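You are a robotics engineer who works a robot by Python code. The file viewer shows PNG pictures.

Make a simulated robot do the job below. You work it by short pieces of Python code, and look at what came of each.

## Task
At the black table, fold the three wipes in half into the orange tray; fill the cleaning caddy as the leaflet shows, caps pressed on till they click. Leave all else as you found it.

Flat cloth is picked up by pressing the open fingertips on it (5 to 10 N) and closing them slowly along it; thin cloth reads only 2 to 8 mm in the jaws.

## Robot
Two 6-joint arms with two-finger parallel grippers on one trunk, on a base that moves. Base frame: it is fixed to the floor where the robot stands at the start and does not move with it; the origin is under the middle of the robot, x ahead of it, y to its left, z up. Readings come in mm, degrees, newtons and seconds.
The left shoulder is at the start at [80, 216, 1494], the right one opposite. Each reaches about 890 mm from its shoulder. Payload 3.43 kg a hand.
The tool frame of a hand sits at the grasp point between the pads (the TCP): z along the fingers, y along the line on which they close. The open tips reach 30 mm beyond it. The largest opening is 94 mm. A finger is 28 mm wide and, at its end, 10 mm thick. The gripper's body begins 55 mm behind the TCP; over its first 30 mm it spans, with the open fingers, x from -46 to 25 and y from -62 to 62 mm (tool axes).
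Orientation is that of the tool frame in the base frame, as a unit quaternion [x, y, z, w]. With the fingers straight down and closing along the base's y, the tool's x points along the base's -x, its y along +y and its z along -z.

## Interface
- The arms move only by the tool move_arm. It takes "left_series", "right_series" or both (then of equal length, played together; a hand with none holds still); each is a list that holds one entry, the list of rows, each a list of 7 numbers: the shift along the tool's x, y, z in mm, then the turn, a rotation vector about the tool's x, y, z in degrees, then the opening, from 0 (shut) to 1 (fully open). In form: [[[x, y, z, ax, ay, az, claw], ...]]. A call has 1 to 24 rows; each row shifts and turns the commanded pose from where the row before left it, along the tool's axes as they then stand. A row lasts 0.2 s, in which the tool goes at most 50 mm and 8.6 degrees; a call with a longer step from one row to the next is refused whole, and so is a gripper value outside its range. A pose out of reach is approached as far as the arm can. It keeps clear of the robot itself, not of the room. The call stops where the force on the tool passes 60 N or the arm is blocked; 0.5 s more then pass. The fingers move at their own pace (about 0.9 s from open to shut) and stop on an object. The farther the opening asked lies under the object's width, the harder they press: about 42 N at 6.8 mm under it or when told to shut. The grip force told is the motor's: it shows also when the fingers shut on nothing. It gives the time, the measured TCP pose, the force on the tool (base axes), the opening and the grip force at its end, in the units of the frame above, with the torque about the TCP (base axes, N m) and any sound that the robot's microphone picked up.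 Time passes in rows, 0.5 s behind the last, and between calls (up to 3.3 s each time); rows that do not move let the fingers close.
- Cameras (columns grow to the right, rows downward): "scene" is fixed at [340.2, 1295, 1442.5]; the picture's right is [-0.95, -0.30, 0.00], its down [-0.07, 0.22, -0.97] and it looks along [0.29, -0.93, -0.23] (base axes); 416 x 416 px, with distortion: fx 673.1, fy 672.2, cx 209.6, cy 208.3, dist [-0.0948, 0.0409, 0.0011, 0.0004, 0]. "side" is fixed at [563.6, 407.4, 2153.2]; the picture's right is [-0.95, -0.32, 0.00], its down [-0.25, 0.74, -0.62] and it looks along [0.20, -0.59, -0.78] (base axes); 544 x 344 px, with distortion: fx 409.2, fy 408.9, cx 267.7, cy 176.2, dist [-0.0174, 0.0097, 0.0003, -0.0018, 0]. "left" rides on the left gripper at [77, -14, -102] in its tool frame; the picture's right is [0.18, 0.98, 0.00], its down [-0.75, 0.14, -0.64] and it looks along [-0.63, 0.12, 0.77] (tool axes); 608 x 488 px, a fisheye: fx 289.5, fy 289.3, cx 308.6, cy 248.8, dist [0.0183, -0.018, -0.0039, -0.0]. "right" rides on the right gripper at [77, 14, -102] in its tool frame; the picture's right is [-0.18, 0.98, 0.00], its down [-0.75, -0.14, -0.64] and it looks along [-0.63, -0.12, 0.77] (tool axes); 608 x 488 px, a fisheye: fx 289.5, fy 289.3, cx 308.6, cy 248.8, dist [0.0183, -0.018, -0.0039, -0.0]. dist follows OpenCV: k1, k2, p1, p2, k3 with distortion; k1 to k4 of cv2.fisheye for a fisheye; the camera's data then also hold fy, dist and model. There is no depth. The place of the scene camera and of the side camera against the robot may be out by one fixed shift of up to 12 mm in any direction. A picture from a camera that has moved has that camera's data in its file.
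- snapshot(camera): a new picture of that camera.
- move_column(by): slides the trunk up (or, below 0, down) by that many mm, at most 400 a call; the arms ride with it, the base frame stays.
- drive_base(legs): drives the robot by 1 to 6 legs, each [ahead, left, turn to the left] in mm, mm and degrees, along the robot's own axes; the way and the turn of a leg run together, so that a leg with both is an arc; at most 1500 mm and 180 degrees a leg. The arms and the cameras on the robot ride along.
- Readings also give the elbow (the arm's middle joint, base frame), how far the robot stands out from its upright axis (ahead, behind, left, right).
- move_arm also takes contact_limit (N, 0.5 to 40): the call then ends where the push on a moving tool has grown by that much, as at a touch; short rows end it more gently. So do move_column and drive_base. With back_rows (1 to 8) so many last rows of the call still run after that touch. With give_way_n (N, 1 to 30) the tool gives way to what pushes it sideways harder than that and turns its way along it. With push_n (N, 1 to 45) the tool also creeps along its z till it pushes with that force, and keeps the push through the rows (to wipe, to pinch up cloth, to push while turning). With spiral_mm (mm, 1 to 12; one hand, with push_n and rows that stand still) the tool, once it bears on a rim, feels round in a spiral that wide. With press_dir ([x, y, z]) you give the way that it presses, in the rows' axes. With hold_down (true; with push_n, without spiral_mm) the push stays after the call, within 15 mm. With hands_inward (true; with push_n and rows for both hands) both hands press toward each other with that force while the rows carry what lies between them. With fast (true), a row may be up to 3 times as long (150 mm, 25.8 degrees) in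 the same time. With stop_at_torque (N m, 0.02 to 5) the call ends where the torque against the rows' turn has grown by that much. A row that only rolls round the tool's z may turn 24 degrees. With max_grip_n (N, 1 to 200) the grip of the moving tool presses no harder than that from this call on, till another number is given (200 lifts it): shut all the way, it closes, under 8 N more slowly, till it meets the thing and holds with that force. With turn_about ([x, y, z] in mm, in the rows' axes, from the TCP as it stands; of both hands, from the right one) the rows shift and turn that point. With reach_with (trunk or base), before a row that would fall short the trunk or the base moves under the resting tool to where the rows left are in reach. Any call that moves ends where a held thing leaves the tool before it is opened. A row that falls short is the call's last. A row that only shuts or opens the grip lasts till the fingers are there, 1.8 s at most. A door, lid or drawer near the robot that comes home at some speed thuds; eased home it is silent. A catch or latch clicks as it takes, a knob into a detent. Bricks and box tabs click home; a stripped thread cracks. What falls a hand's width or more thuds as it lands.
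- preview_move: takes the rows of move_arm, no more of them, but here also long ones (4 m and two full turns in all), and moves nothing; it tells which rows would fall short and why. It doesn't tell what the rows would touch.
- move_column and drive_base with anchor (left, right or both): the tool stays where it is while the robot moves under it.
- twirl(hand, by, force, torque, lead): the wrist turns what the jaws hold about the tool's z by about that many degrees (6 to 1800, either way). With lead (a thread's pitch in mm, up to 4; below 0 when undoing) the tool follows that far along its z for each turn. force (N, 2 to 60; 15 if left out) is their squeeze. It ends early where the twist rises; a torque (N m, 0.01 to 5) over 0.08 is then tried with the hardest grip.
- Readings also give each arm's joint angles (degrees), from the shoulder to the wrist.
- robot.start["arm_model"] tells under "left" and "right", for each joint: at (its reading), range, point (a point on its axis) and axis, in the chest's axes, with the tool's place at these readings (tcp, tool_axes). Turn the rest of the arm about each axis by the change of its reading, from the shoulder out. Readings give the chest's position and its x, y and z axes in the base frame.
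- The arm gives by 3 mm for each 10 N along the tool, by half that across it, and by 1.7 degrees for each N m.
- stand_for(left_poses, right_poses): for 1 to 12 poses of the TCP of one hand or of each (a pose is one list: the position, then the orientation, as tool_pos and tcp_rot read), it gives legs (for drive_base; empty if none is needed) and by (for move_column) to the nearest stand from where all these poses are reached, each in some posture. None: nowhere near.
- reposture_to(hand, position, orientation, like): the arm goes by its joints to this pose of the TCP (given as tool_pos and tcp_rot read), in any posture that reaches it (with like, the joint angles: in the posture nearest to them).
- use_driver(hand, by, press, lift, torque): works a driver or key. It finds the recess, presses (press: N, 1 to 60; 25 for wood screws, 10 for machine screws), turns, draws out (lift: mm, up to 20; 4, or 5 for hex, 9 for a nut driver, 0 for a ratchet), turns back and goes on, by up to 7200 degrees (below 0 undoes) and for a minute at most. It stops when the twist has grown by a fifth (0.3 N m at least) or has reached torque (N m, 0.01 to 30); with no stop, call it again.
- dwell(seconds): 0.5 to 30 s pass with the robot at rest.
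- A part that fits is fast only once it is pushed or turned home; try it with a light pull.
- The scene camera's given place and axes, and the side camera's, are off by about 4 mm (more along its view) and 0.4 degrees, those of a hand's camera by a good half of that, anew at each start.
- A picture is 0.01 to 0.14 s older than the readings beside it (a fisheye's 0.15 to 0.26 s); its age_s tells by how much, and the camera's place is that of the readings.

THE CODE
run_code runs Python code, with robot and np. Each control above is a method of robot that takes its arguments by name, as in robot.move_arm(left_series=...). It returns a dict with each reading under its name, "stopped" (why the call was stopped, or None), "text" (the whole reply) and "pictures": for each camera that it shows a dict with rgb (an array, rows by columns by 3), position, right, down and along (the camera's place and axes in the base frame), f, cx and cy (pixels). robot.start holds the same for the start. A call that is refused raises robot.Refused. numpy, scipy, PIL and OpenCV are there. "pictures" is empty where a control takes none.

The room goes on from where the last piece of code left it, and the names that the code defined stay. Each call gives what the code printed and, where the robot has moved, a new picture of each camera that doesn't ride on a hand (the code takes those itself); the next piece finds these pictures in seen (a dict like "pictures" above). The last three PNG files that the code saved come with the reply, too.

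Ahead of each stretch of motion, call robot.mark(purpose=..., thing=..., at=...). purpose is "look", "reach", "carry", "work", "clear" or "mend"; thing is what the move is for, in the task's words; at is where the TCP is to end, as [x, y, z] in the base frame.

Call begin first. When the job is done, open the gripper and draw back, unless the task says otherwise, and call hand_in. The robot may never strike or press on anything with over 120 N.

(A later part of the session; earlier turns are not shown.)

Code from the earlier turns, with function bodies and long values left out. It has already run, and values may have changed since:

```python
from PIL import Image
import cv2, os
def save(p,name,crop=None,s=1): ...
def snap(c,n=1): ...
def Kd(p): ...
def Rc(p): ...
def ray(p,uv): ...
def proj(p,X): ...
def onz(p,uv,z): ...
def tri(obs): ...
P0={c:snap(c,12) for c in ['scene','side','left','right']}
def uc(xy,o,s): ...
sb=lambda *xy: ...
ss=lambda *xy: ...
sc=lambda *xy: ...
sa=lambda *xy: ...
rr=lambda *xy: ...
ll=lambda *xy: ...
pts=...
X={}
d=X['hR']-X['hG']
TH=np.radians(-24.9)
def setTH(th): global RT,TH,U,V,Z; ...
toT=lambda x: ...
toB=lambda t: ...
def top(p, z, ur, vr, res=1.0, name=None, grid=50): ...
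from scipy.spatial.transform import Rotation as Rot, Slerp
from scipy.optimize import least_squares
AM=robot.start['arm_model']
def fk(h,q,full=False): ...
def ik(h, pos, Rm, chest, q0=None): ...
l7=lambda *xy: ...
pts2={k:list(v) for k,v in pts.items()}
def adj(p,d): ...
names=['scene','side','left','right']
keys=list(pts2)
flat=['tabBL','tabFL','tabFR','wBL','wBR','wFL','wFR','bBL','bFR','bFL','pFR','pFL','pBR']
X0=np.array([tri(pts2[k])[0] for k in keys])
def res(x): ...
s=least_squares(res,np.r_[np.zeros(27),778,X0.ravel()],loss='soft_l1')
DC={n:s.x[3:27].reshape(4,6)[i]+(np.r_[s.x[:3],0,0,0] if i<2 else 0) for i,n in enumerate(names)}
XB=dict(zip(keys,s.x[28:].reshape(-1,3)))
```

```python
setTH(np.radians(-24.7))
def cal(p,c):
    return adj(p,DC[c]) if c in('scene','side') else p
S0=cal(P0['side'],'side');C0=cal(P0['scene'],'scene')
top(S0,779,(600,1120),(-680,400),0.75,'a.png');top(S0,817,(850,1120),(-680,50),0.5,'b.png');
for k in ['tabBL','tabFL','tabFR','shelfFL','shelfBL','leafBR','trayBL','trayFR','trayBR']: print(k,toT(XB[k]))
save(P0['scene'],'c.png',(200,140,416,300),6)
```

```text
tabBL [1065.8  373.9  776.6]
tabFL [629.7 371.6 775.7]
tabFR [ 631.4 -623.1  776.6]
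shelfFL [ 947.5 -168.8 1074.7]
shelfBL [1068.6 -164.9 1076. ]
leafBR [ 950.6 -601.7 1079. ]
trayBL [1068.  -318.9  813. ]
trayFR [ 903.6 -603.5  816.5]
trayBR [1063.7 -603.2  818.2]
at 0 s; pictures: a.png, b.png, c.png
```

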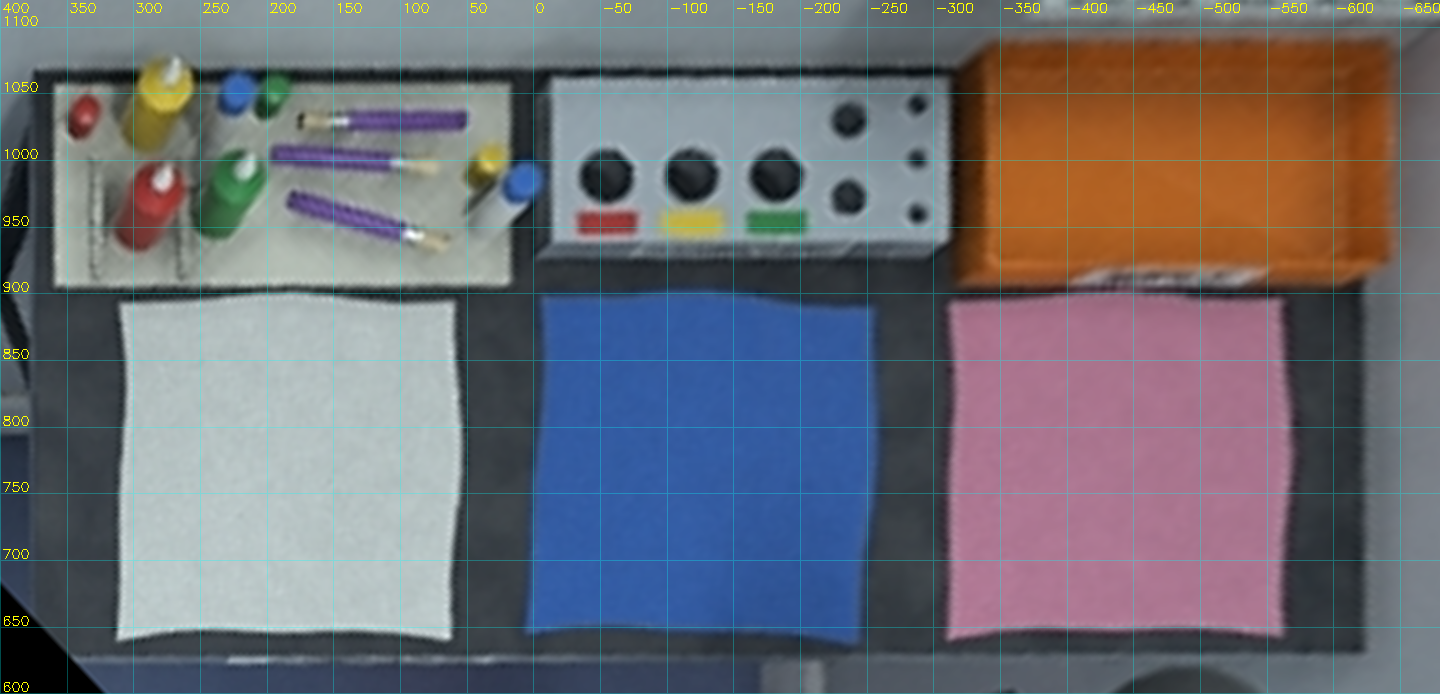

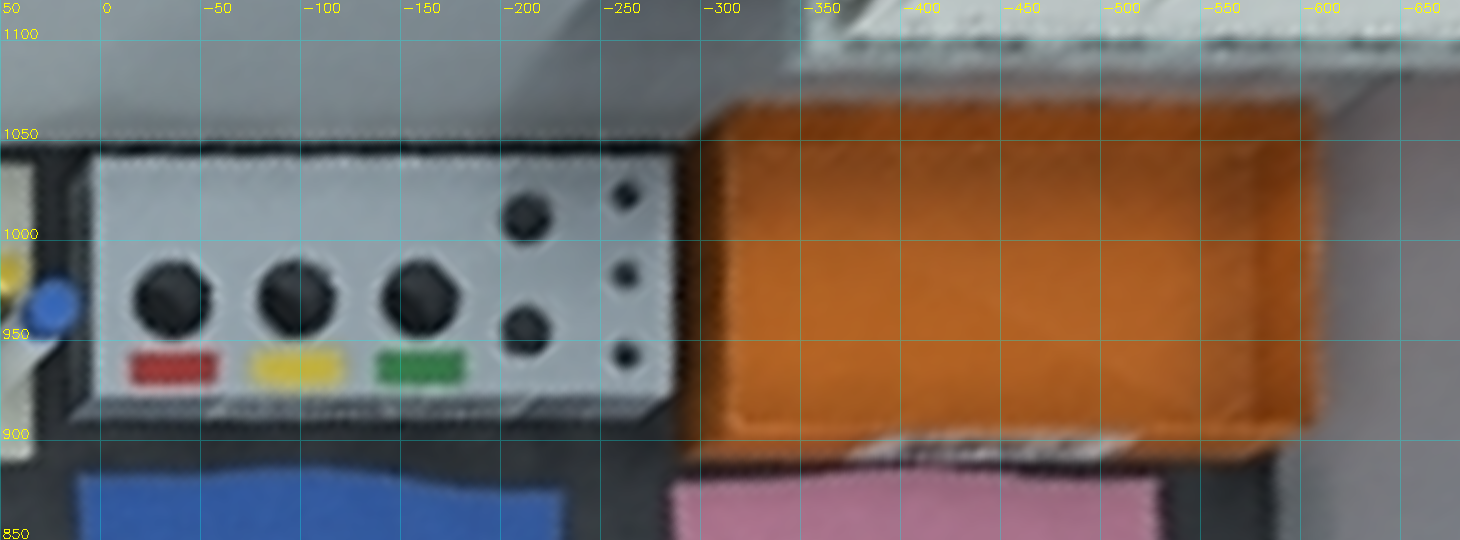

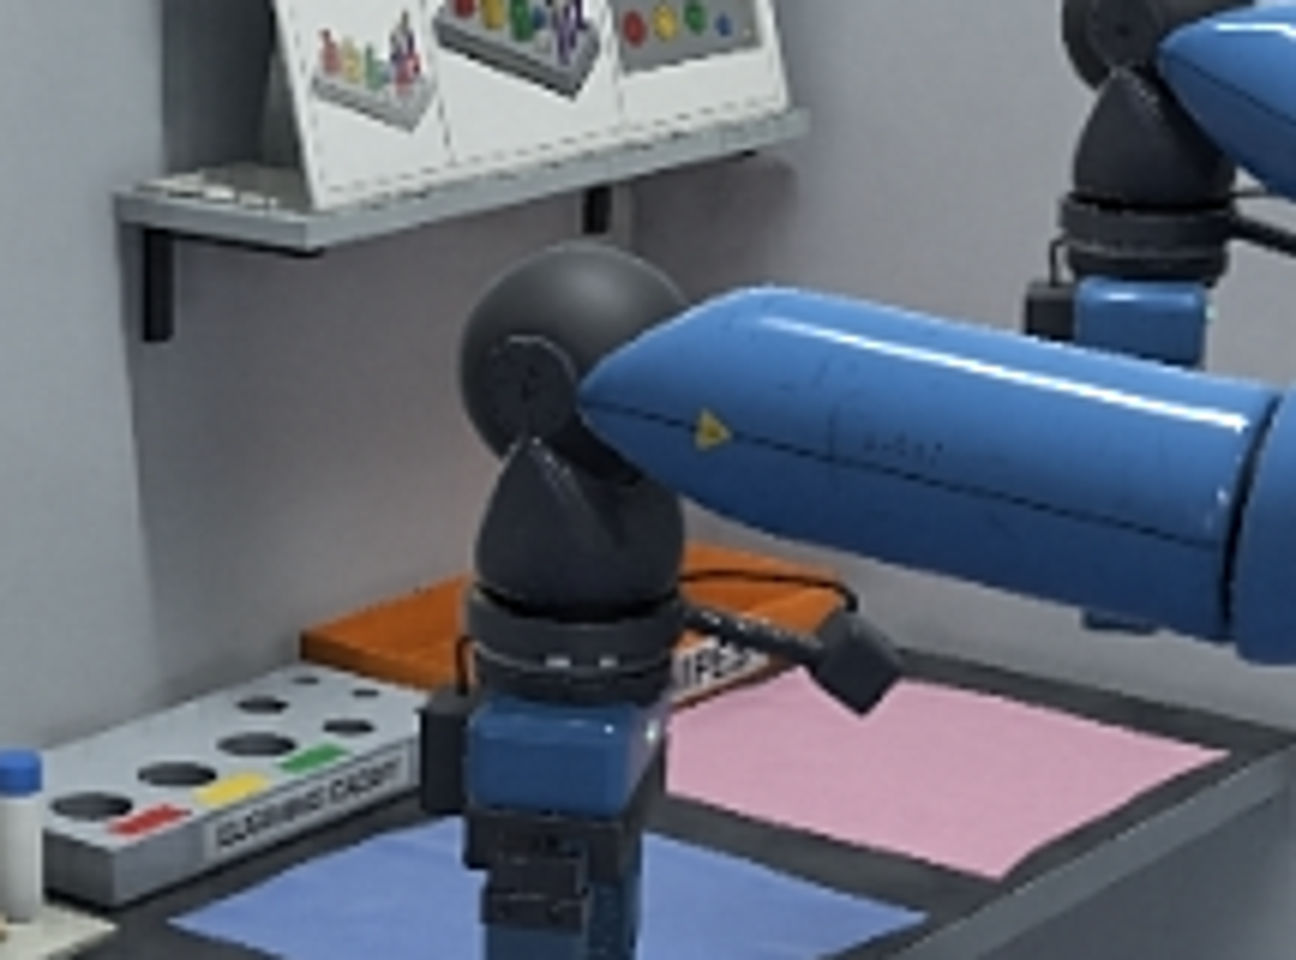

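```python
ZT=777.
def Rtool(zdir,xdir):
    z=np.array(zdir,float);z/=np.linalg.norm(z);x=np.array(xdir,float);x=x-z*(x@z);x/=np.linalg.norm(x)
    return RT@np.c_[x,np.cross(z,x),z]
def RW(t,yaw=0):  # wipe hand: closing in u-z plane, camera on +v side
    t=np.radians(t);return Rot.from_euler('z',yaw,degrees=True).as_matrix()@Rtool([np.sin(t),0,-np.cos(t)],[0,1,0])
def RG(t,yaw=0):  # closing axis level, tilt t forward, camera towards robot/below
    t=np.radians(t);return Rot.from_euler('z',yaw,degrees=True).as_matrix()@Rtool([np.sin(t),0,-np.cos(t)],[-np.cos(t),0,-np.sin(t)])
def tip(u,v,z,R): return toB([u,v,z])-30*R[:,2],R
def chest(u,v,z,h=0): return toB([u,v,z]),Rot.from_euler('z',TH+np.radians(h)).as_matrix()
HW=85
def wposes(vc):
    L={}
    for h,s in(('left',1),('right',-1)):
        L[h]=[tip(770,vc+s*HW,779,RW(0)),tip(770,vc+s*HW,830,RW(0)),tip(800,vc+s*HW,900,RW(25))]
    return L
def tposes():
    return {h:[tip(900,-460+s*HW,930,RW(50)),tip(1040,-460+s*HW,895,RW(60)),tip(945,-460+s*HW,795,RW(28)),tip(900,-460+s*HW,880,RW(28))] for h,s in(('left',1),('right',-1))}
for st in [(330,-170,1300),(350,-170,1280),(300,-250,1330),(380,-150,1330)]:
    print(st);ch=chest(*st)
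    for nm,L in [('white',wposes(188)),('blue',wposes(-122)),('pink',wposes(-439)),('tray',tposes())]:
        for h in L:
            q0=[0,20,0,80,0,-90,-90 if h=='right' else 90]
            o=[]
            for p,R in L[h]:
                b=min([ik(h,p,R,ch,np.array(q0)*[1,1,1,1,1,1,sg]) for sg in(1,-1)],key=lambda a:a[1]);o.append('%s e%.0f'%(np.round(b[0][[0,1,3,4,5,6]]).astype(int).tolist(),b[1]))
            print('  ',nm,h,*o)
```

```text
(330, -170, 1300)
   white left [32, 12, 95, 0, -108, -122] e0 [32, 14, 102, 0, -115, -122] e4 [38, 9, 118, 16, -107, -121] e0
   white right [-54, 49, 35, 0, -83, 144] e0 [-54, 46, 48, 0, -95, 144] e0 [-59, 39, 70, -21, -96, 144] e0
   blue left [-13, 3, 107, 0, -110, -77] e0 [-13, 4, 114, 0, -115, -77] e13 [-16, 0, 130, -7, -106, -77] e0
   blue right [-26, 8, 100, 0, -109, 116] e0 [-26, 10, 107, 0, -115, 116] e9 [-32, 5, 123, -13, -107, 115] e0
   pink left [-48, 31, 67, 0, -98, -42] e0 [-48, 32, 74, 0, -106, -42] e0 [-54, 27, 91, -20, -102, -43] e0
   pink right [21, 6, 103, 0, -109, 69] e0 [21, 7, 111, 0, -115, 69] e11 [25, 3, 127, 11, -106, 70] e0
   tray left [-54, 30, 81, -39, -78, -40] e0 [-45, 46, 40, -53, -49, -22] e0 [-45, 46, 37, -21, -64, -39] e0 [-48, 38, 68, -20, -86, -44] e0
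   tray right [27, 4, 119, 21, -77, 67] e0 [20, 17, 89, 23, -50, 64] e0 [21, 16, 88, 10, -78, 70] e0 [23, 13, 107, 11, -95, 71] e0
(350, -170, 1280)
   white left [34, 10, 102, 0, -112, -124] e0 [34, 10, 109, 0, -115, -124] e19 [40, 9, 123, 17, -111, -121] e0
   white right [-55, 44, 48, 0, -91, 145] e0 [-55, 44, 57, 0, -101, 145] e0 [-61, 38, 76, -22, -100, 144] e0
   blue left [-14, 1, 113, 0, -114, -76] e0 [-14, 0, 121, 0, -115, -76] e25 [-17, -1, 135, -8, -110, -77] e0
   blue right [-28, 6, 107, 0, -113, 118] e0 [-28, 6, 114, 0, -115, 118] e22 [-33, 5, 128, -14, -111, 115] e0
   pink left [-50, 29, 74, 0, -103, -40] e0 [-50, 30, 81, 0, -111, -40] e0 [-56, 27, 96, -21, -107, -43] e0
   pink right [22, 4, 110, 0, -114, 68] e0 [22, 3, 118, 0, -115, 68] e24 [27, 2, 132, 12, -111, 69] e0
   tray left [-55, 29, 86, -39, -83, -41] e0 [-46, 41, 52, -49, -55, -29] e0 [-46, 41, 51, -21, -72, -41] e0 [-49, 36, 75, -21, -92, -45] e0
   tray right [29, 3, 124, 22, -81, 67] e0 [21, 14, 96, 23, -54, 65] e0 [21, 14, 95, 10, -82, 69] e0 [24, 12, 113, 11, -99, 70] e0
(300, -250, 1330)
   white left [38, 23, 74, 0, -97, -128] e0 [38, 24, 82, 0, -106, -128] e0 [44, 18, 100, 17, -99, -128] e0
   white right [-56, 58, 12, 0, -60, 146] e56 [-56, 62, 12, 0, -67, 146] e40 [-61, 66, 12, -23, -66, 158] e3
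   blue left [0, 6, 98, 0, -104, -90] e0 [0, 7, 105, 0, -113, -90] e0 [0, 0, 124, 0, -99, -90] e0
   blue right [-34, 18, 81, 0, -100, 124] e0 [-34, 19, 89, 0, -108, 124] e0 [-39, 13, 107, -16, -100, 123] e0
   pink left [-39, 25, 72, 0, -96, -51] e0 [-39, 25, 80, 0, -105, -51] e0 [-45, 19, 98, -18, -99, -51] e0
   pink right [9, 6, 97, 0, -104, 81] e0 [9, 8, 105, 0, -113, 81] e0 [10, 1, 123, 4, -99, 81] e0
   tray left [-45, 22, 88, -35, -73, -46] e0 [-37, 39, 48, -49, -43, -30] e0 [-37, 39, 45, -18, -62, -48] e0 [-40, 31, 75, -18, -84, -52] e0
   tray right [13, 2, 115, 11, -68, 77] e0 [10, 18, 82, 13, -41, 75] e0 [10, 17, 81, 5, -70, 80] e0 [11, 13, 103, 5, -88, 80] e0
(380, -150, 1330)
   white left [34, 3, 101, 0, -104, -124] e0 [34, 5, 109, 0, -114, -124] e0 [41, -1, 124, 16, -104, -124] e0
   white right [-57, 37, 52, 0, -88, 146] e0 [-57, 36, 62, 0, -98, 146] e0 [-63, 31, 80, -22, -98, 147] e0
   blue left [-18, -4, 109, 0, -105, -72] e0 [-18, -2, 117, 0, -115, -72] e0 [-23, -9, 133, -10, -101, -71] e0
   blue right [-27, -1, 106, 0, -105, 117] e0 [-27, 1, 113, 0, -114, 117] e0 [-33, -5, 129, -14, -102, 118] e0
   pink left [-54, 28, 66, 0, -94, -36] e0 [-54, 28, 75, 0, -103, -36] e0 [-60, 24, 91, -22, -101, -37] e0
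   pink right [27, -1, 106, 0, -105, 63] e0 [27, 1, 113, 0, -114, 63] e0 [33, -5, 129, 14, -102, 62] e0
   tray left [-59, 27, 80, -42, -79, -33] e0 [-49, 42, 42, -56, -52, -17] e0 [-50, 42, 40, -23, -65, -33] e0 [-53, 34, 69, -22, -86, -39] e0
   tray right [35, -3, 121, 27, -75, 59] e0 [25, 10, 93, 30, -49, 56] e0 [26, 10, 91, 12, -76, 64] e0 [29, 6, 111, 13, -92, 65] e0
at 0 s; pictures: none, as the robot has not moved
```

```python
from scipy.interpolate import PchipInterpolator
ST=dict(robot.start)
CL={'left':1.0,'right':1.0}
def pose(h): return np.array(ST[h+'_tool_pos'],float),Rot.from_quat(ST[h+'_tcp_rot']).as_matrix()
def show(r=None):
    r=r or ST
    print('t',r['t'],'stopped:',r['stopped'])
    for h in['left','right']:
        p,R=pose(h);print(' ',h,'tcpT',toT(p),'tipT',toT(p+30*R[:,2]),'zdir',np.round(toT(R[:,2]),3).tolist(),'F',toT(r[h+'_force']),'w',r[h+'_grip_width'],'g',r[h+'_gripper_force'],'q',r[h+'_joint angles'])
    for l in r['text'].split('\n'):
        if not any(l.startswith(k) for k in['t:','left_','right_','trunk travel','robot x','stands out','chest']): print('  >',l)
    print('  chestT',toT(r['chest position']))
def upd(r):
    global ST
    ST=r;show(r);return r
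def plan(W,v=42,w=7.8,ease=True,start=None,nmin=1):
    # W: {hand:[(pos,R,claw),...]} equal lengths -> {hand:[(pos,R,claw) per row]}
    hs=list(W);K={h:[(start[h] if start else pose(h)+(CL[h],))]+[tuple(x) for x in W[h]] for h in hs};n=len(K[hs[0]])
    ang=lambda A,B:np.degrees(Rot.from_matrix(A.T@B).magnitude())
    seg=[max(max(np.linalg.norm(K[h][i+1][0]-K[h][i][0])/v,ang(K[h][i][1],K[h][i+1][1])/w,1e-3) for h in hs) for i in range(n-1)]
    s=np.r_[0,np.cumsum(seg)];F={}
    for h in hs:
        R0=K[h][n//2][1]
        F[h]=(PchipInterpolator(s,np.array([toT(k[0]) for k in K[h]])),PchipInterpolator(s,np.array([Rot.from_matrix(R0.T@k[1]).as_rotvec() for k in K[h]])),PchipInterpolator(s,[k[2] for k in K[h]]),R0)
    ss_=np.linspace(0,s[-1],600);c=np.zeros(599)
    for h in hs:
        p=F[h][0](ss_);r=Rot.from_rotvec(F[h][1](ss_))
        c=np.maximum(c,np.maximum(np.linalg.norm(np.diff(p,axis=0),axis=1)/v,np.degrees((r[:-1].inv()*r[1:]).magnitude())/w))
    c=np.r_[0,np.cumsum(c+1e-9)];T=c[-1]
    for N in range(nmin,200):
        wt=np.ones(N)
        if ease and N>=3: wt[0]=.55;wt[-1]=.4
        if ease and N>=6: wt[-2]=.8
        if wt.sum()>=T: break
    sk=np.interp(np.cumsum(wt)/wt.sum()*T,c,ss_);sk[-1]=s[-1]
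    return {h:[(toB(F[h][0](x)),F[h][3]@Rot.from_rotvec(F[h][1](x)).as_matrix(),float(np.clip(F[h][2](x),0,1))) for x in sk] for h in hs}
def torows(L,st):
    p,R=st[:2];o=[]
    for q,Q,c in L:
        o.append([*map(float,R.T@(q-p)),*map(float,np.degrees(Rot.from_matrix(R.T@Q).as_rotvec())),c]);p,R=q,Q
    return o
def preview(PL):
    n=len(next(iter(PL.values())));k=max(1,int(np.ceil(n/24)))
    idx=sorted(set(list(range(k-1,n,k))+[n-1]))
    r=robot.preview_move(**{h+'_series':[torows([PL[h][i] for i in idx],pose(h))] for h in PL});print(n,'rows;',r['text'])
def run(PL,**kw):
    n=len(next(iter(PL.values())));k=int(np.ceil(n/24));b=np.linspace(0,n,k+1).round().astype(int)
    for i in range(k):
        r=robot.move_arm(**{h+'_series':[torows(PL[h][b[i]:b[i+1]],pose(h))] for h in PL},**kw)
        upd(r)
        for h in PL: CL[h]=PL[h][b[i+1]-1][2]
        if r['stopped']: break
    for h in PL:
        p,R=pose(h);print('  err',h,toT(p-PL[h][-1][0]),round(np.degrees(Rot.from_matrix(R.T@PL[h][-1][1]).magnitude()),2))
    return r
STAND=(365,-152);CZ=1340
d=toB([*STAND,0])[:2];th=TH
Vm=lambda t:np.array([[np.sin(t),-(1-np.cos(t))],[1-np.cos(t),np.sin(t)]])/t
leg=np.linalg.solve(Vm(th),d);print(d,leg)
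for f in np.linspace(.01,1,6):
    c=np.r_[Vm(th*f)@(leg*f),0];Rz=Rot.from_euler('z',th*f).as_matrix();print(toT(c),toT(c+Rz@[260,300,0]),toT(c+Rz@[-330,-300,0]))
Rz=Rot.from_euler('z',TH).as_matrix()
OP=0.6
W={}
for h,s_ in(('left',1),('right',-1)):
    p,R=tip(770,188+s_*HW,835,RW(0))
    W[h]=[(Rz.T@(p-toB([*STAND,0]))+[0,0,1493.5-CZ],Rz.T@R,OP)]
PL=plan(W);preview(PL)
```

```text
[ 268.1 -290.6] [ 326.6 -228.3]
[ 3.9 -0.7  0. ] [116.4 380.    0. ] [-172.3 -410.4    0. ]
[ 80.8 -18.4   0. ] [225.3 351.3   0. ] [-129.7 -411.6    0. ]
[155.9 -42.6   0. ] [331.4 313.5   0. ] [ -87.4 -416.4    0. ]
[228.6 -73.    0. ] [433.9 266.8   0. ] [ -45.6 -424.7    0. ]
[ 298.5 -109.6    0. ] [532.  211.5   0. ] [  -4.7 -436.6    0. ]
[ 365. -152.    0.] [625. 148.   0.] [  35. -452.    0.]
16 rows; every row is in reach
at 0 s; pictures: scene, side
```

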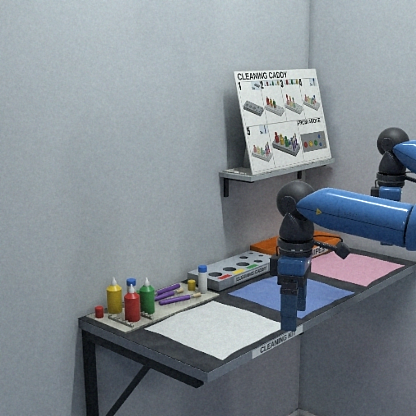

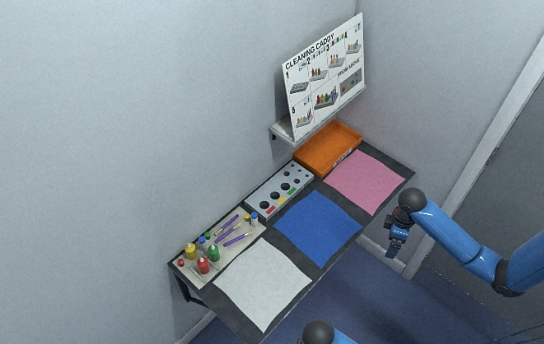

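```python
robot.mark(purpose='reach',thing='white wipe',at=toB([770,188,809]).tolist())
r=run(PL)
if not r['stopped']:
    upd(robot.drive_base(legs=[[float(leg[0]),float(leg[1]),float(np.degrees(TH))]]))
    print(ST['robot x, y, heading'],ST['stands out'],ST['chest axes'])
P1={c:snap(c,4) for c in['left','right']}
save(P1['left'],'l.png',s=2);save(P1['right'],'r.png',s=2)
```

```text
t 3.9 stopped: None
  left tcpT [ 190.3  555.  1018.1] tipT [190.4 555.  988.1] zdir [0.003, 0.001, -1.0] F [ 0.5 -0.6  0.4] w 57.0 g 0.0 q [32.8, 6.5, 0.0, 105.7, 0.0, -112.1, -122.8]
  right tcpT [ 261.6  401.3 1019.3] tipT [261.6 401.3 989.3] zdir [-0.003, -0.001, -1.0] F [-0.1 -0.9  0.9] w 57.0 g 0.0 q [-55.4, 38.1, 0.0, 57.3, 0.1, -95.4, 145.5]
  > left joints allow a turn about the tool's z of: [50.0, -290.0]
  > right joints allow a turn about the tool's z of: [20.0, -310.0]
  chestT [   0.5   -0.1 1493.5]
  err left [-0.1 -0.4 -0.4] 0.23
  err right [0.2 0.4 0.8] 0.23
t 7.2 stopped: None
  left tcpT [ 775.1  274.1 1017.9] tipT [775.1 274.1 987.9] zdir [0.001, 0.002, -1.0] F [-0.3  1.2  0.6] w 57.0 g 0.0 q [32.8, 6.5, 0.0, 105.7, 0.0, -112.1, -122.7]
  right tcpT [ 775.9  104.3 1018.6] tipT [775.8 104.3 988.6] zdir [-0.003, 0.002, -1.0] F [ 0.4 -0.4  1. ] w 57.0 g 0.1 q [-55.3, 38.0, 0.0, 57.5, 0.1, -95.5, 145.4]
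  chestT [ 372.7 -152.6 1493.5]
[273.3, -288.3, -24.1] [460.0, 380.0, 530.0, 340.0] [[0.9101, -0.4144, -0.0015], [0.4144, 0.9101, 0.0007], [0.0011, -0.0012, 1.0]]
at 7 s; pictures: scene, side, l.png, r.png
```

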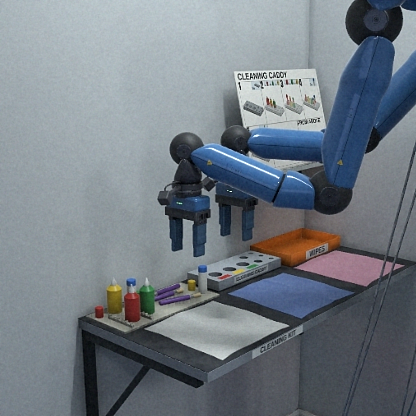

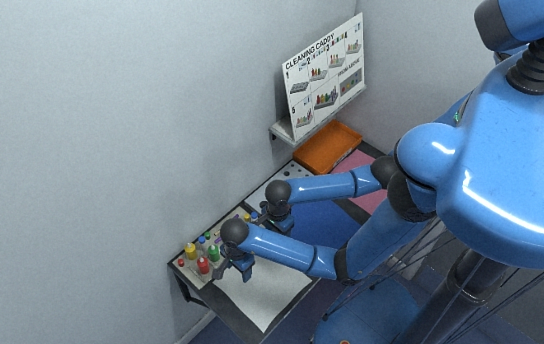

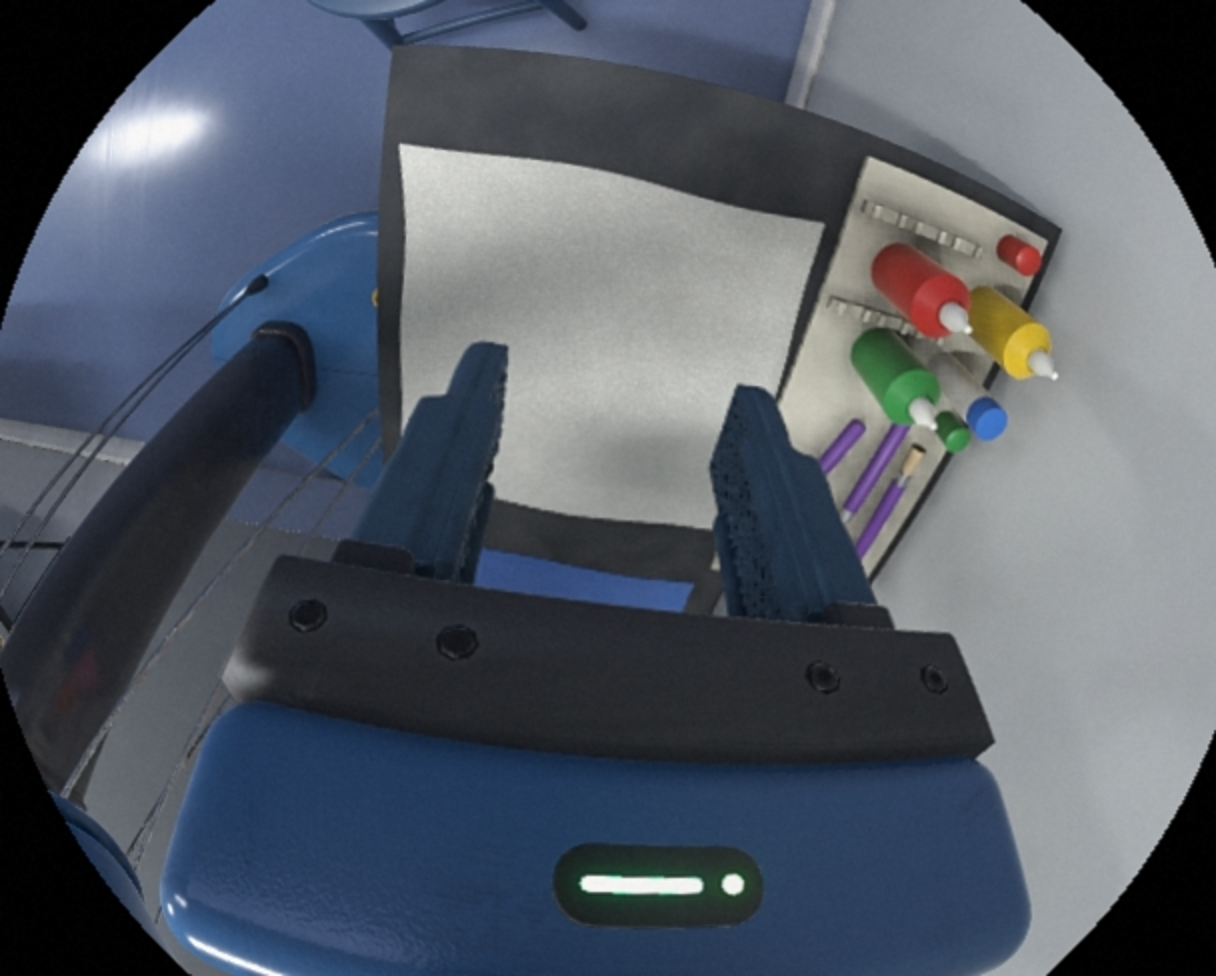

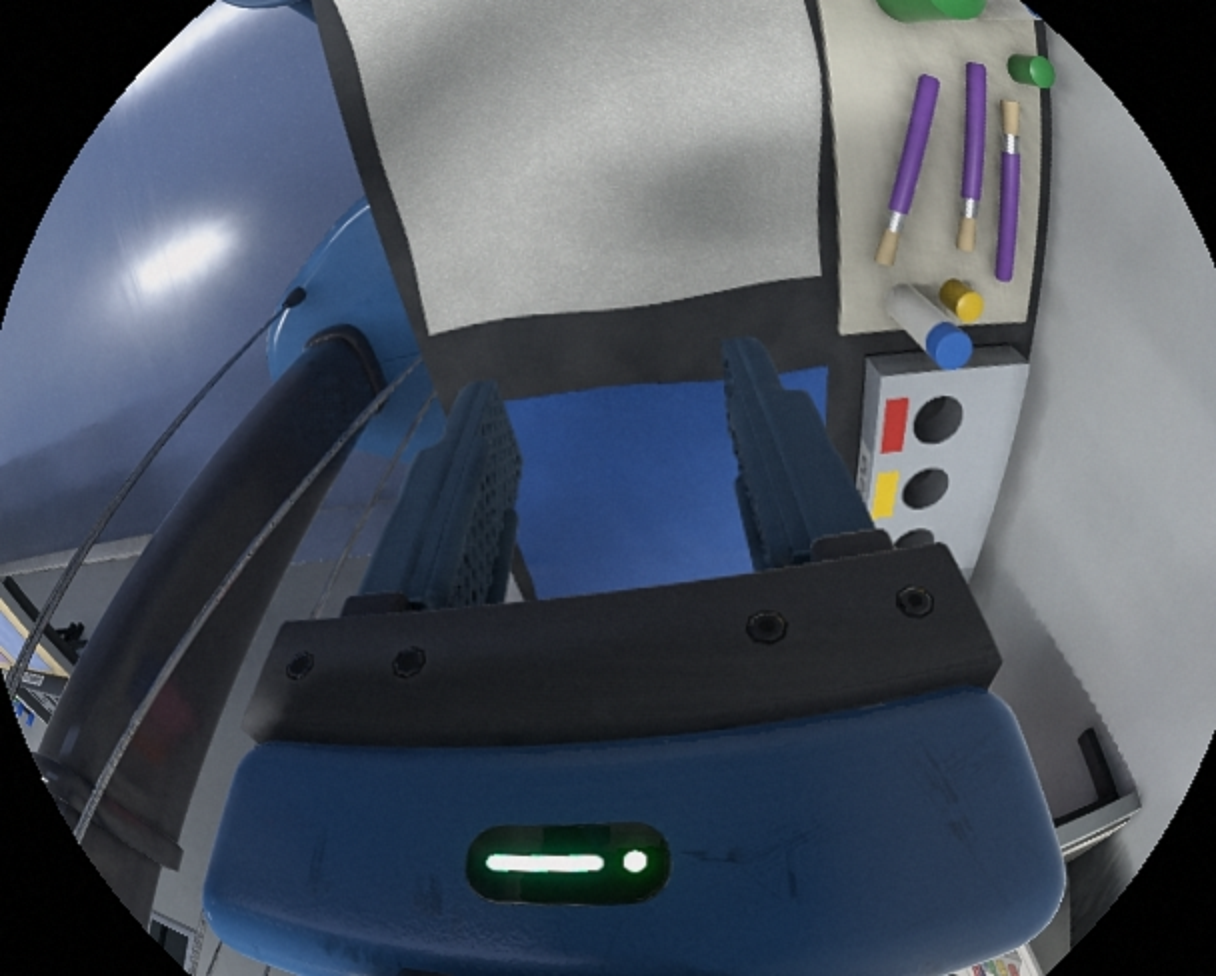

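```python
upd(robot.move_column(by=-153))
P2={c:snap(c,4) for c in['left','right']}
a=top(P1['left'],779,(600,1100),(-50,400),0.7);b=top(P1['right'],779,(600,1100),(-200,300),0.7)
save(np.hstack([a,b]),'a.png')
save(P2['left'],'l.png',s=2);save(P2['right'],'r.png',s=2)
```

```text
t 9.6 stopped: None
  left tcpT [773.1 275.2 865.6] tipT [773.2 275.3 835.6] zdir [0.001, 0.002, -1.0] F [-0.6  0.5  1.7] w 57.0 g 0.1 q [32.8, 6.5, 0.0, 105.8, 0.0, -112.2, -122.7]
  right tcpT [774.3 105.3 866.7] tipT [774.3 105.3 836.7] zdir [-0.002, 0.001, -1.0] F [-0.3  0.4  1.6] w 57.0 g 0.0 q [-55.3, 38.0, 0.0, 57.6, 0.1, -95.7, 145.4]
  chestT [ 370.4 -151.3 1340.2]
at 10 s; pictures: scene, side, a.png, l.png, r.png
```

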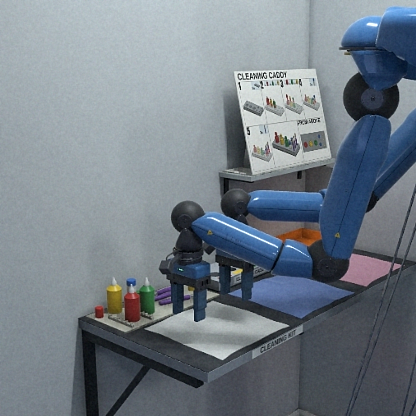

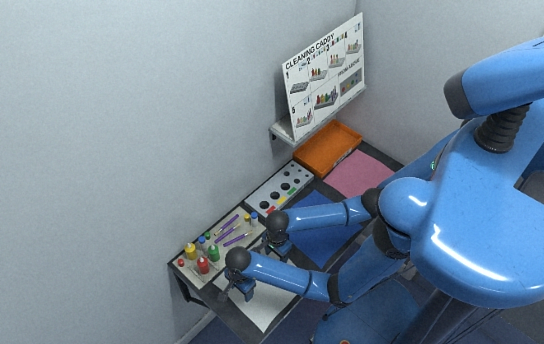

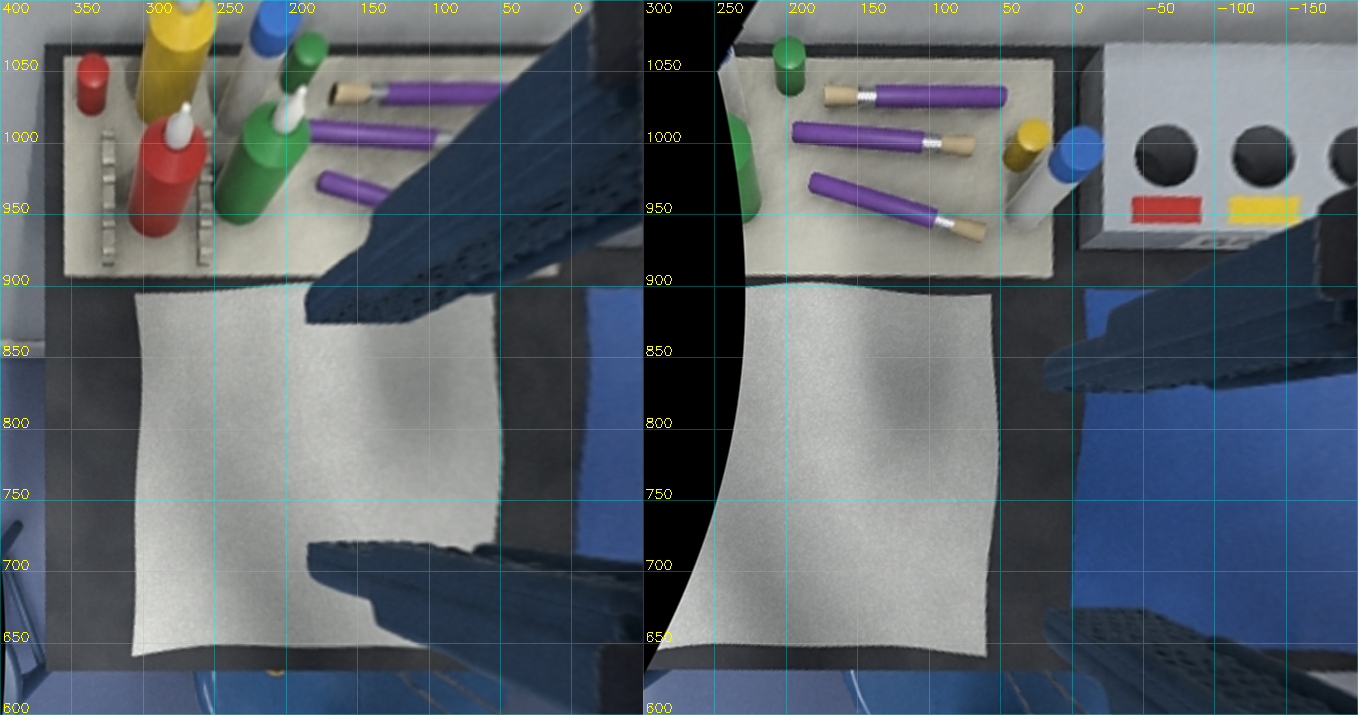

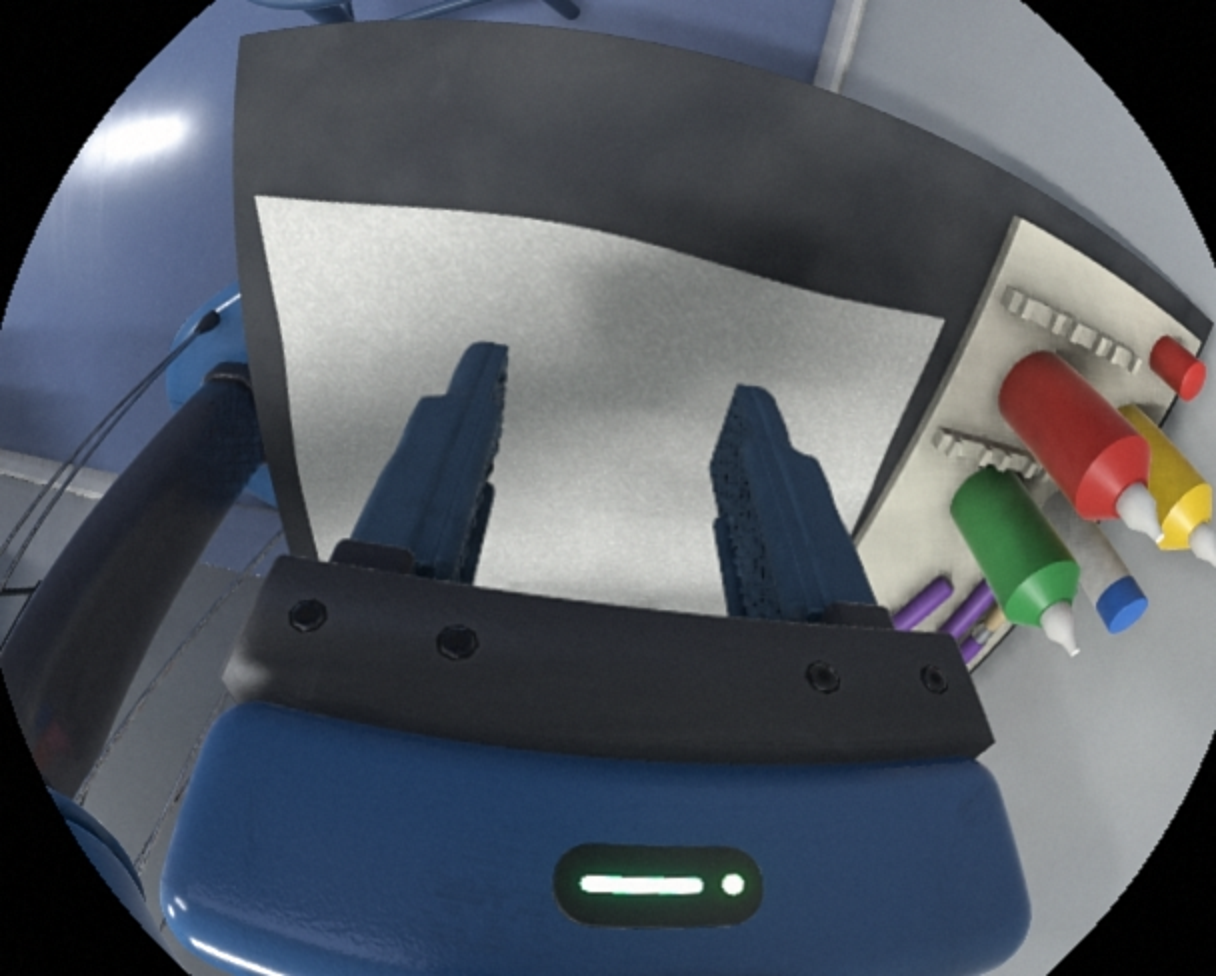

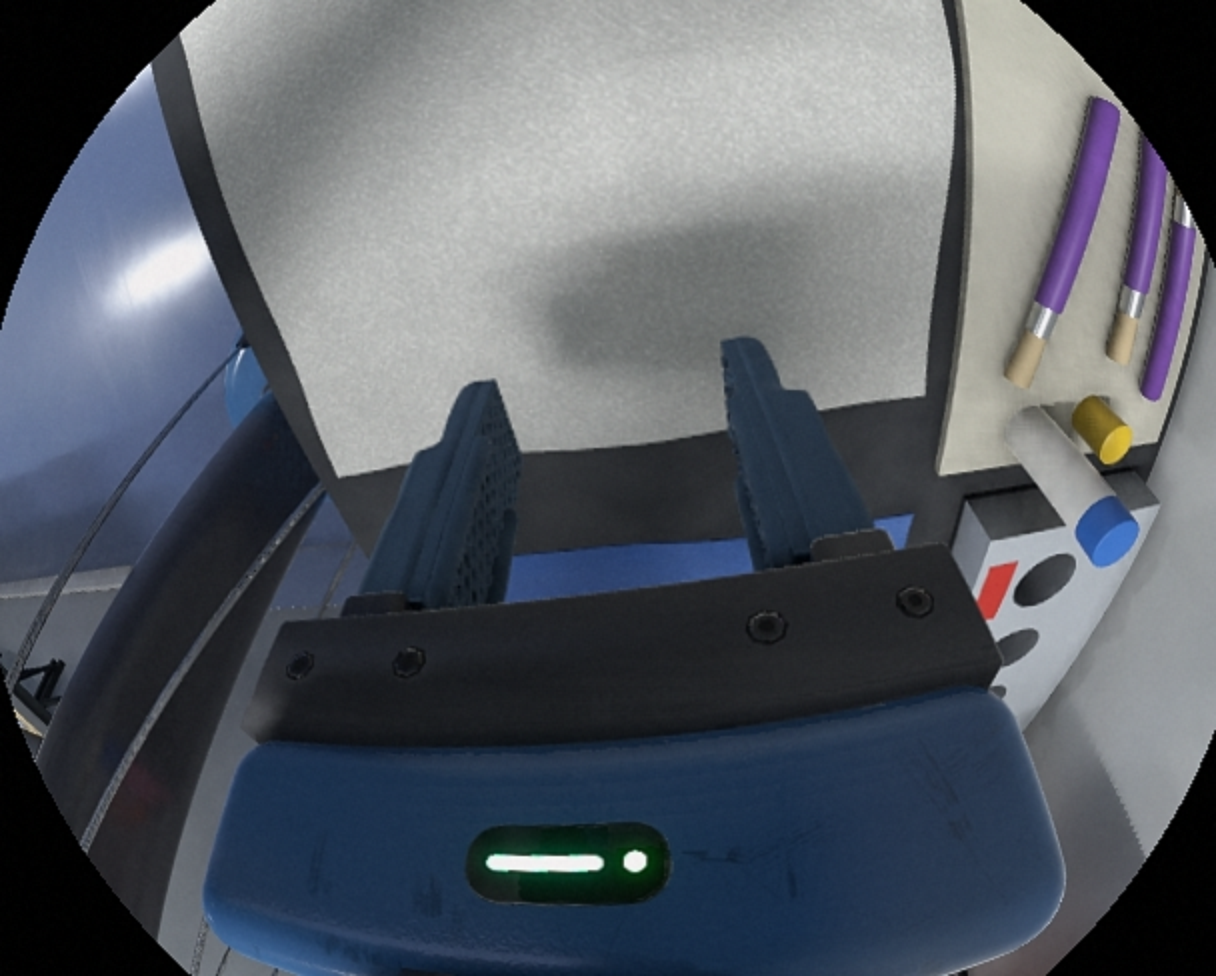

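```python
h2=lambda p,*xy:(p,uc(xy,(0,0),2))
o={'wFL':[h2(P1['left'],400,144),h2(P2['left'],255,196)],'wBL':[h2(P1['left'],825,223),h2(P2['left'],943,320)],
'wFR':[h2(P1['right'],429,335),h2(P2['right'],338,478)],'wBR':[h2(P1['right'],821,275),h2(P2['right'],924,395)],
'tabFL':[h2(P1['left'],393,46),h2(P2['left'],241,37)],'matFL':[h2(P1['left'],868,157),h2(P2['left'],1018,217)],'matFR':[h2(P1['right'],841,334),h2(P2['right'],943,475)],'bBL':[h2(P1['right'],828,366),h2(P2['right'],912,514),h2(P1['left'],694,584)]}
for k in o:
    x,e=tri(o[k]);print(k,toT(x),np.array(e),[toT(onz(p,uv,778)[0])[:2] for p,uv in o[k]])
def overlay(p,Xs,name,crop=None,s=4,col=(255,0,0)):
    im=Image.fromarray(p['rgb'])
    if crop: im=im.crop(crop)
    o=np.array(crop[:2] if crop else (0,0));im=np.array(im.resize((im.width*s,im.height*s),Image.BICUBIC))
    for q in proj(p,Xs):
        q=(q-o+.5)*s-.5;cv2.circle(im,(int(round(q[0])),int(round(q[1]))),2,col,-1)
    if name: save(im,name)
    return im
def fingerpts(h,st=None):
    st=st or ST;p=np.array(st[h+'_tool_pos']);R=Rot.from_quat(st[h+'_tcp_rot']).as_matrix();w=st[h+'_grip_width']/2
    return [p+R@[x,sy*(w+t),30] for x in(-14,14) for sy in(-1,1) for t in(0,10)]
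C2=cal(snap('scene',6),'scene')
overlay(C2,fingerpts('left')+fingerpts('right'),'a.png',(150,250,280,335),10)
overlay(P2['left'],fingerpts('left'),'l.png',(180,140,440,300),4);overlay(P2['right'],fingerpts('right'),'r.png',(180,140,440,300),4);
```

```text
wFL [644.9 310.1 789.3] [1.3 1.3] [array([641.4, 307.4]), array([637.2, 308.7])]
wBL [898.4 305.  770.2] [0. 0.] [array([895.3, 306. ]), array([892.8, 306.9])]
wFR [641.8  62.3 782.8] [1.2 1.2] [array([640.5,  59.7]), array([637.2,  60.2])]
wBR [896.4  53.5 771. ] [0.5 0.5] [array([894.7,  56.4]), array([892.2,  57.8])]
tabFL [633.7 367.8 786.9] [0.7 0.7] [array([630.2, 367.6]), array([627.6, 369.4])]
matFL [909.9 355.8 774.5] [1.3 1.3] [array([908.4, 354.5]), array([907. , 356.9])]
matFR [907.6  14.5 779.9] [0.2 0.2] [array([908. ,  13.5]), array([908.9,  13. ])]
bBL [898.2 -10.2 778.2] [0.9 2.  1.8] [array([899. ,  -9.7]), array([896.1,  -8.9]), array([899.8, -12.8])]
at 10 s; pictures: a.png, l.png, r.png
```

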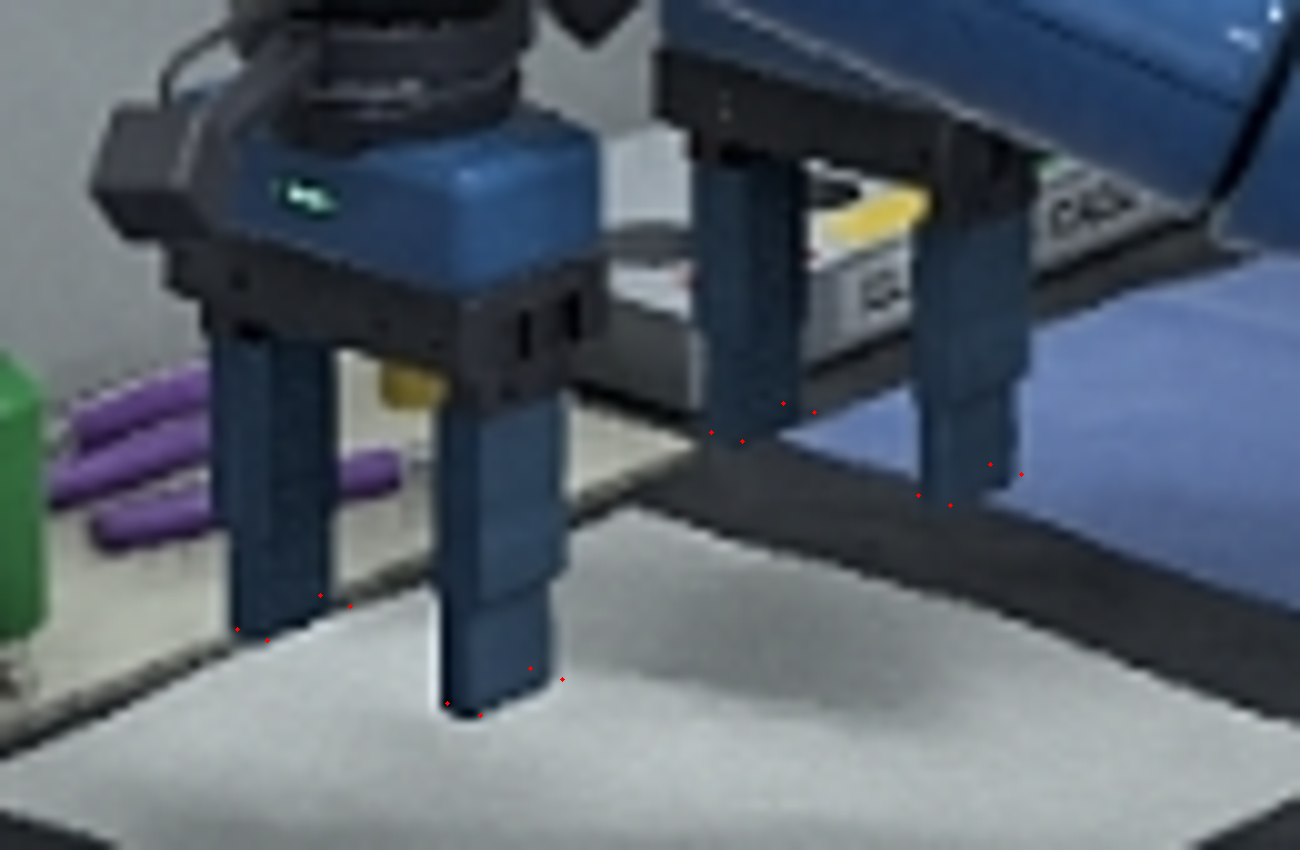

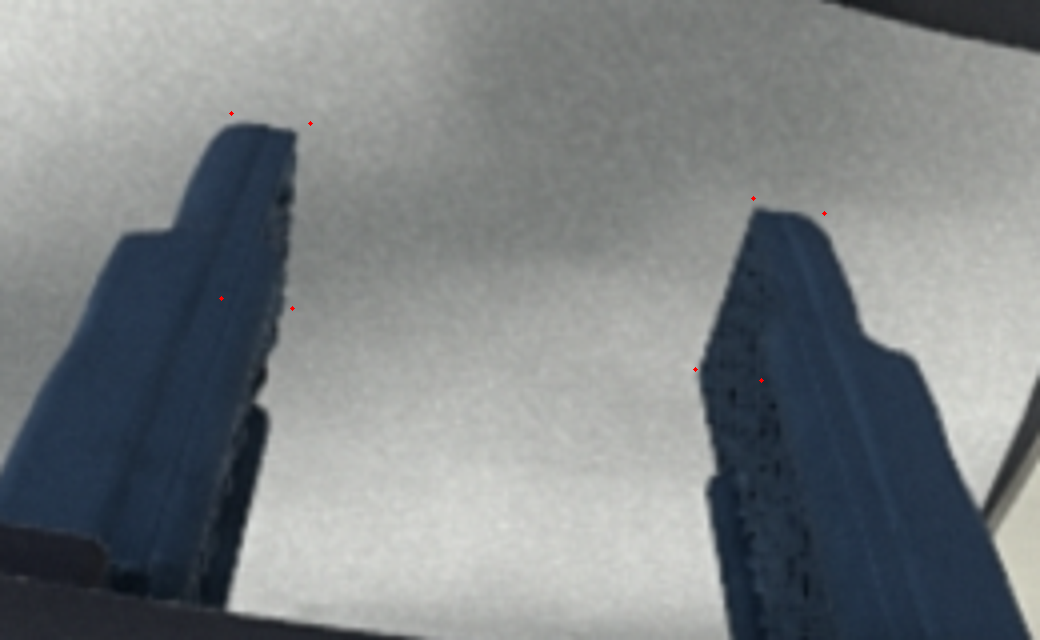

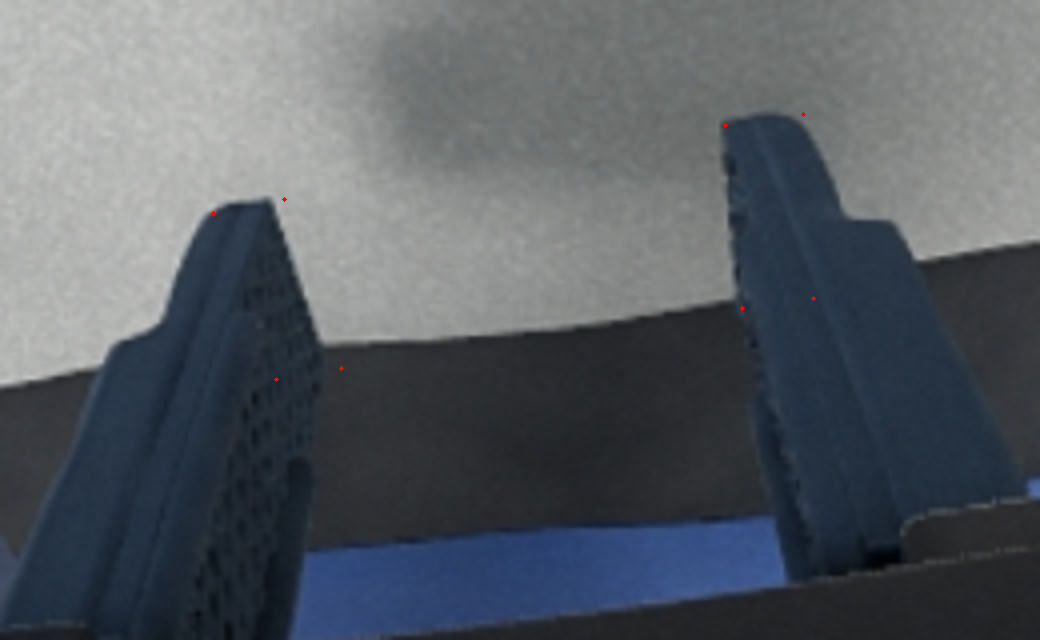

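```python
robot.mark(purpose='reach',thing='white wipe',at=toB([768,184,808]).tolist())
W={h:[tip(768,184+s_*HW,783,RW(0))+(OP,)] for h,s_ in(('left',1),('right',-1))}
run(plan(W,v=25))
def pinch(op=OP,n=8,F=7):
    rows=[[0,0,0,0,0,0,op]]*3+[[0,0,0,0,0,0,float(c)] for c in np.linspace(op,0,n+1)[1:]]+[[0,0,0,0,0,0,0]]*2
    r=upd(robot.move_arm(left_series=[rows],right_series=[rows],push_n=F));CL['left']=CL['right']=0.;return r
pinch()
P3={c:snap(c,2) for c in['left','right']}
save(np.hstack([P3['left']['rgb'],P3['right']['rgb']]),'l.png',s=1.3)
save(snap('scene',4),'a.png',(130,240,330,380),6)
```

```text
t 11.5 stopped: None
  left tcpT [768.2 269.5 812.8] tipT [768.2 269.5 782.8] zdir [0.0, 0.0, -1.0] F [-0.3 -0.3  1.5] w 57.0 g 0.0 q [32.5, 3.8, 0.0, 99.4, 0.0, -103.3, -122.9]
  right tcpT [768.2  99.5 812.7] tipT [768.1  99.4 782.7] zdir [-0.004, -0.002, -1.0] F [0.2 0.6 0.8] w 53.0 g 0.1 q [-55.5, 37.4, 0.0, 49.0, 0.1, -86.6, 145.6]
  > left joints allow a turn about the tool's z of: [50.0, -290.0]
  > right joints allow a turn about the tool's z of: [20.0, -310.0]
  chestT [ 370.5 -151.1 1340.2]
  err left [ 0.2  0.5 -0.2] 0.21
  err right [ 0.2  0.5 -0.3] 0.33
t 21.9 stopped: None
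  left tcpT [768.1 268.4 811. ] tipT [768.2 268.5 781. ] zdir [0.004, 0.002, -1.0] F [ 1.1 -0.8  7.2] w 2.9 g 42.2 q [32.4, 3.7, 0.0, 99.2, 0.0, -102.6, -122.7]
  right tcpT [769.3  99.7 811.5] tipT [769.5  99.9 781.5] zdir [0.004, 0.007, -1.0] F [1.8 0.7 7.1] w 8.7 g 11.5 q [-55.4, 37.3, 0.0, 48.8, 0.1, -85.7, 145.9]
  > left joints allow a turn about the tool's z of: [50.0, -290.0]
  > right joints allow a turn about the tool's z of: [20.0, -310.0]
  chestT [ 369.9 -152.3 1340.2]
at 22 s; pictures: scene, side, l.png, a.png
```

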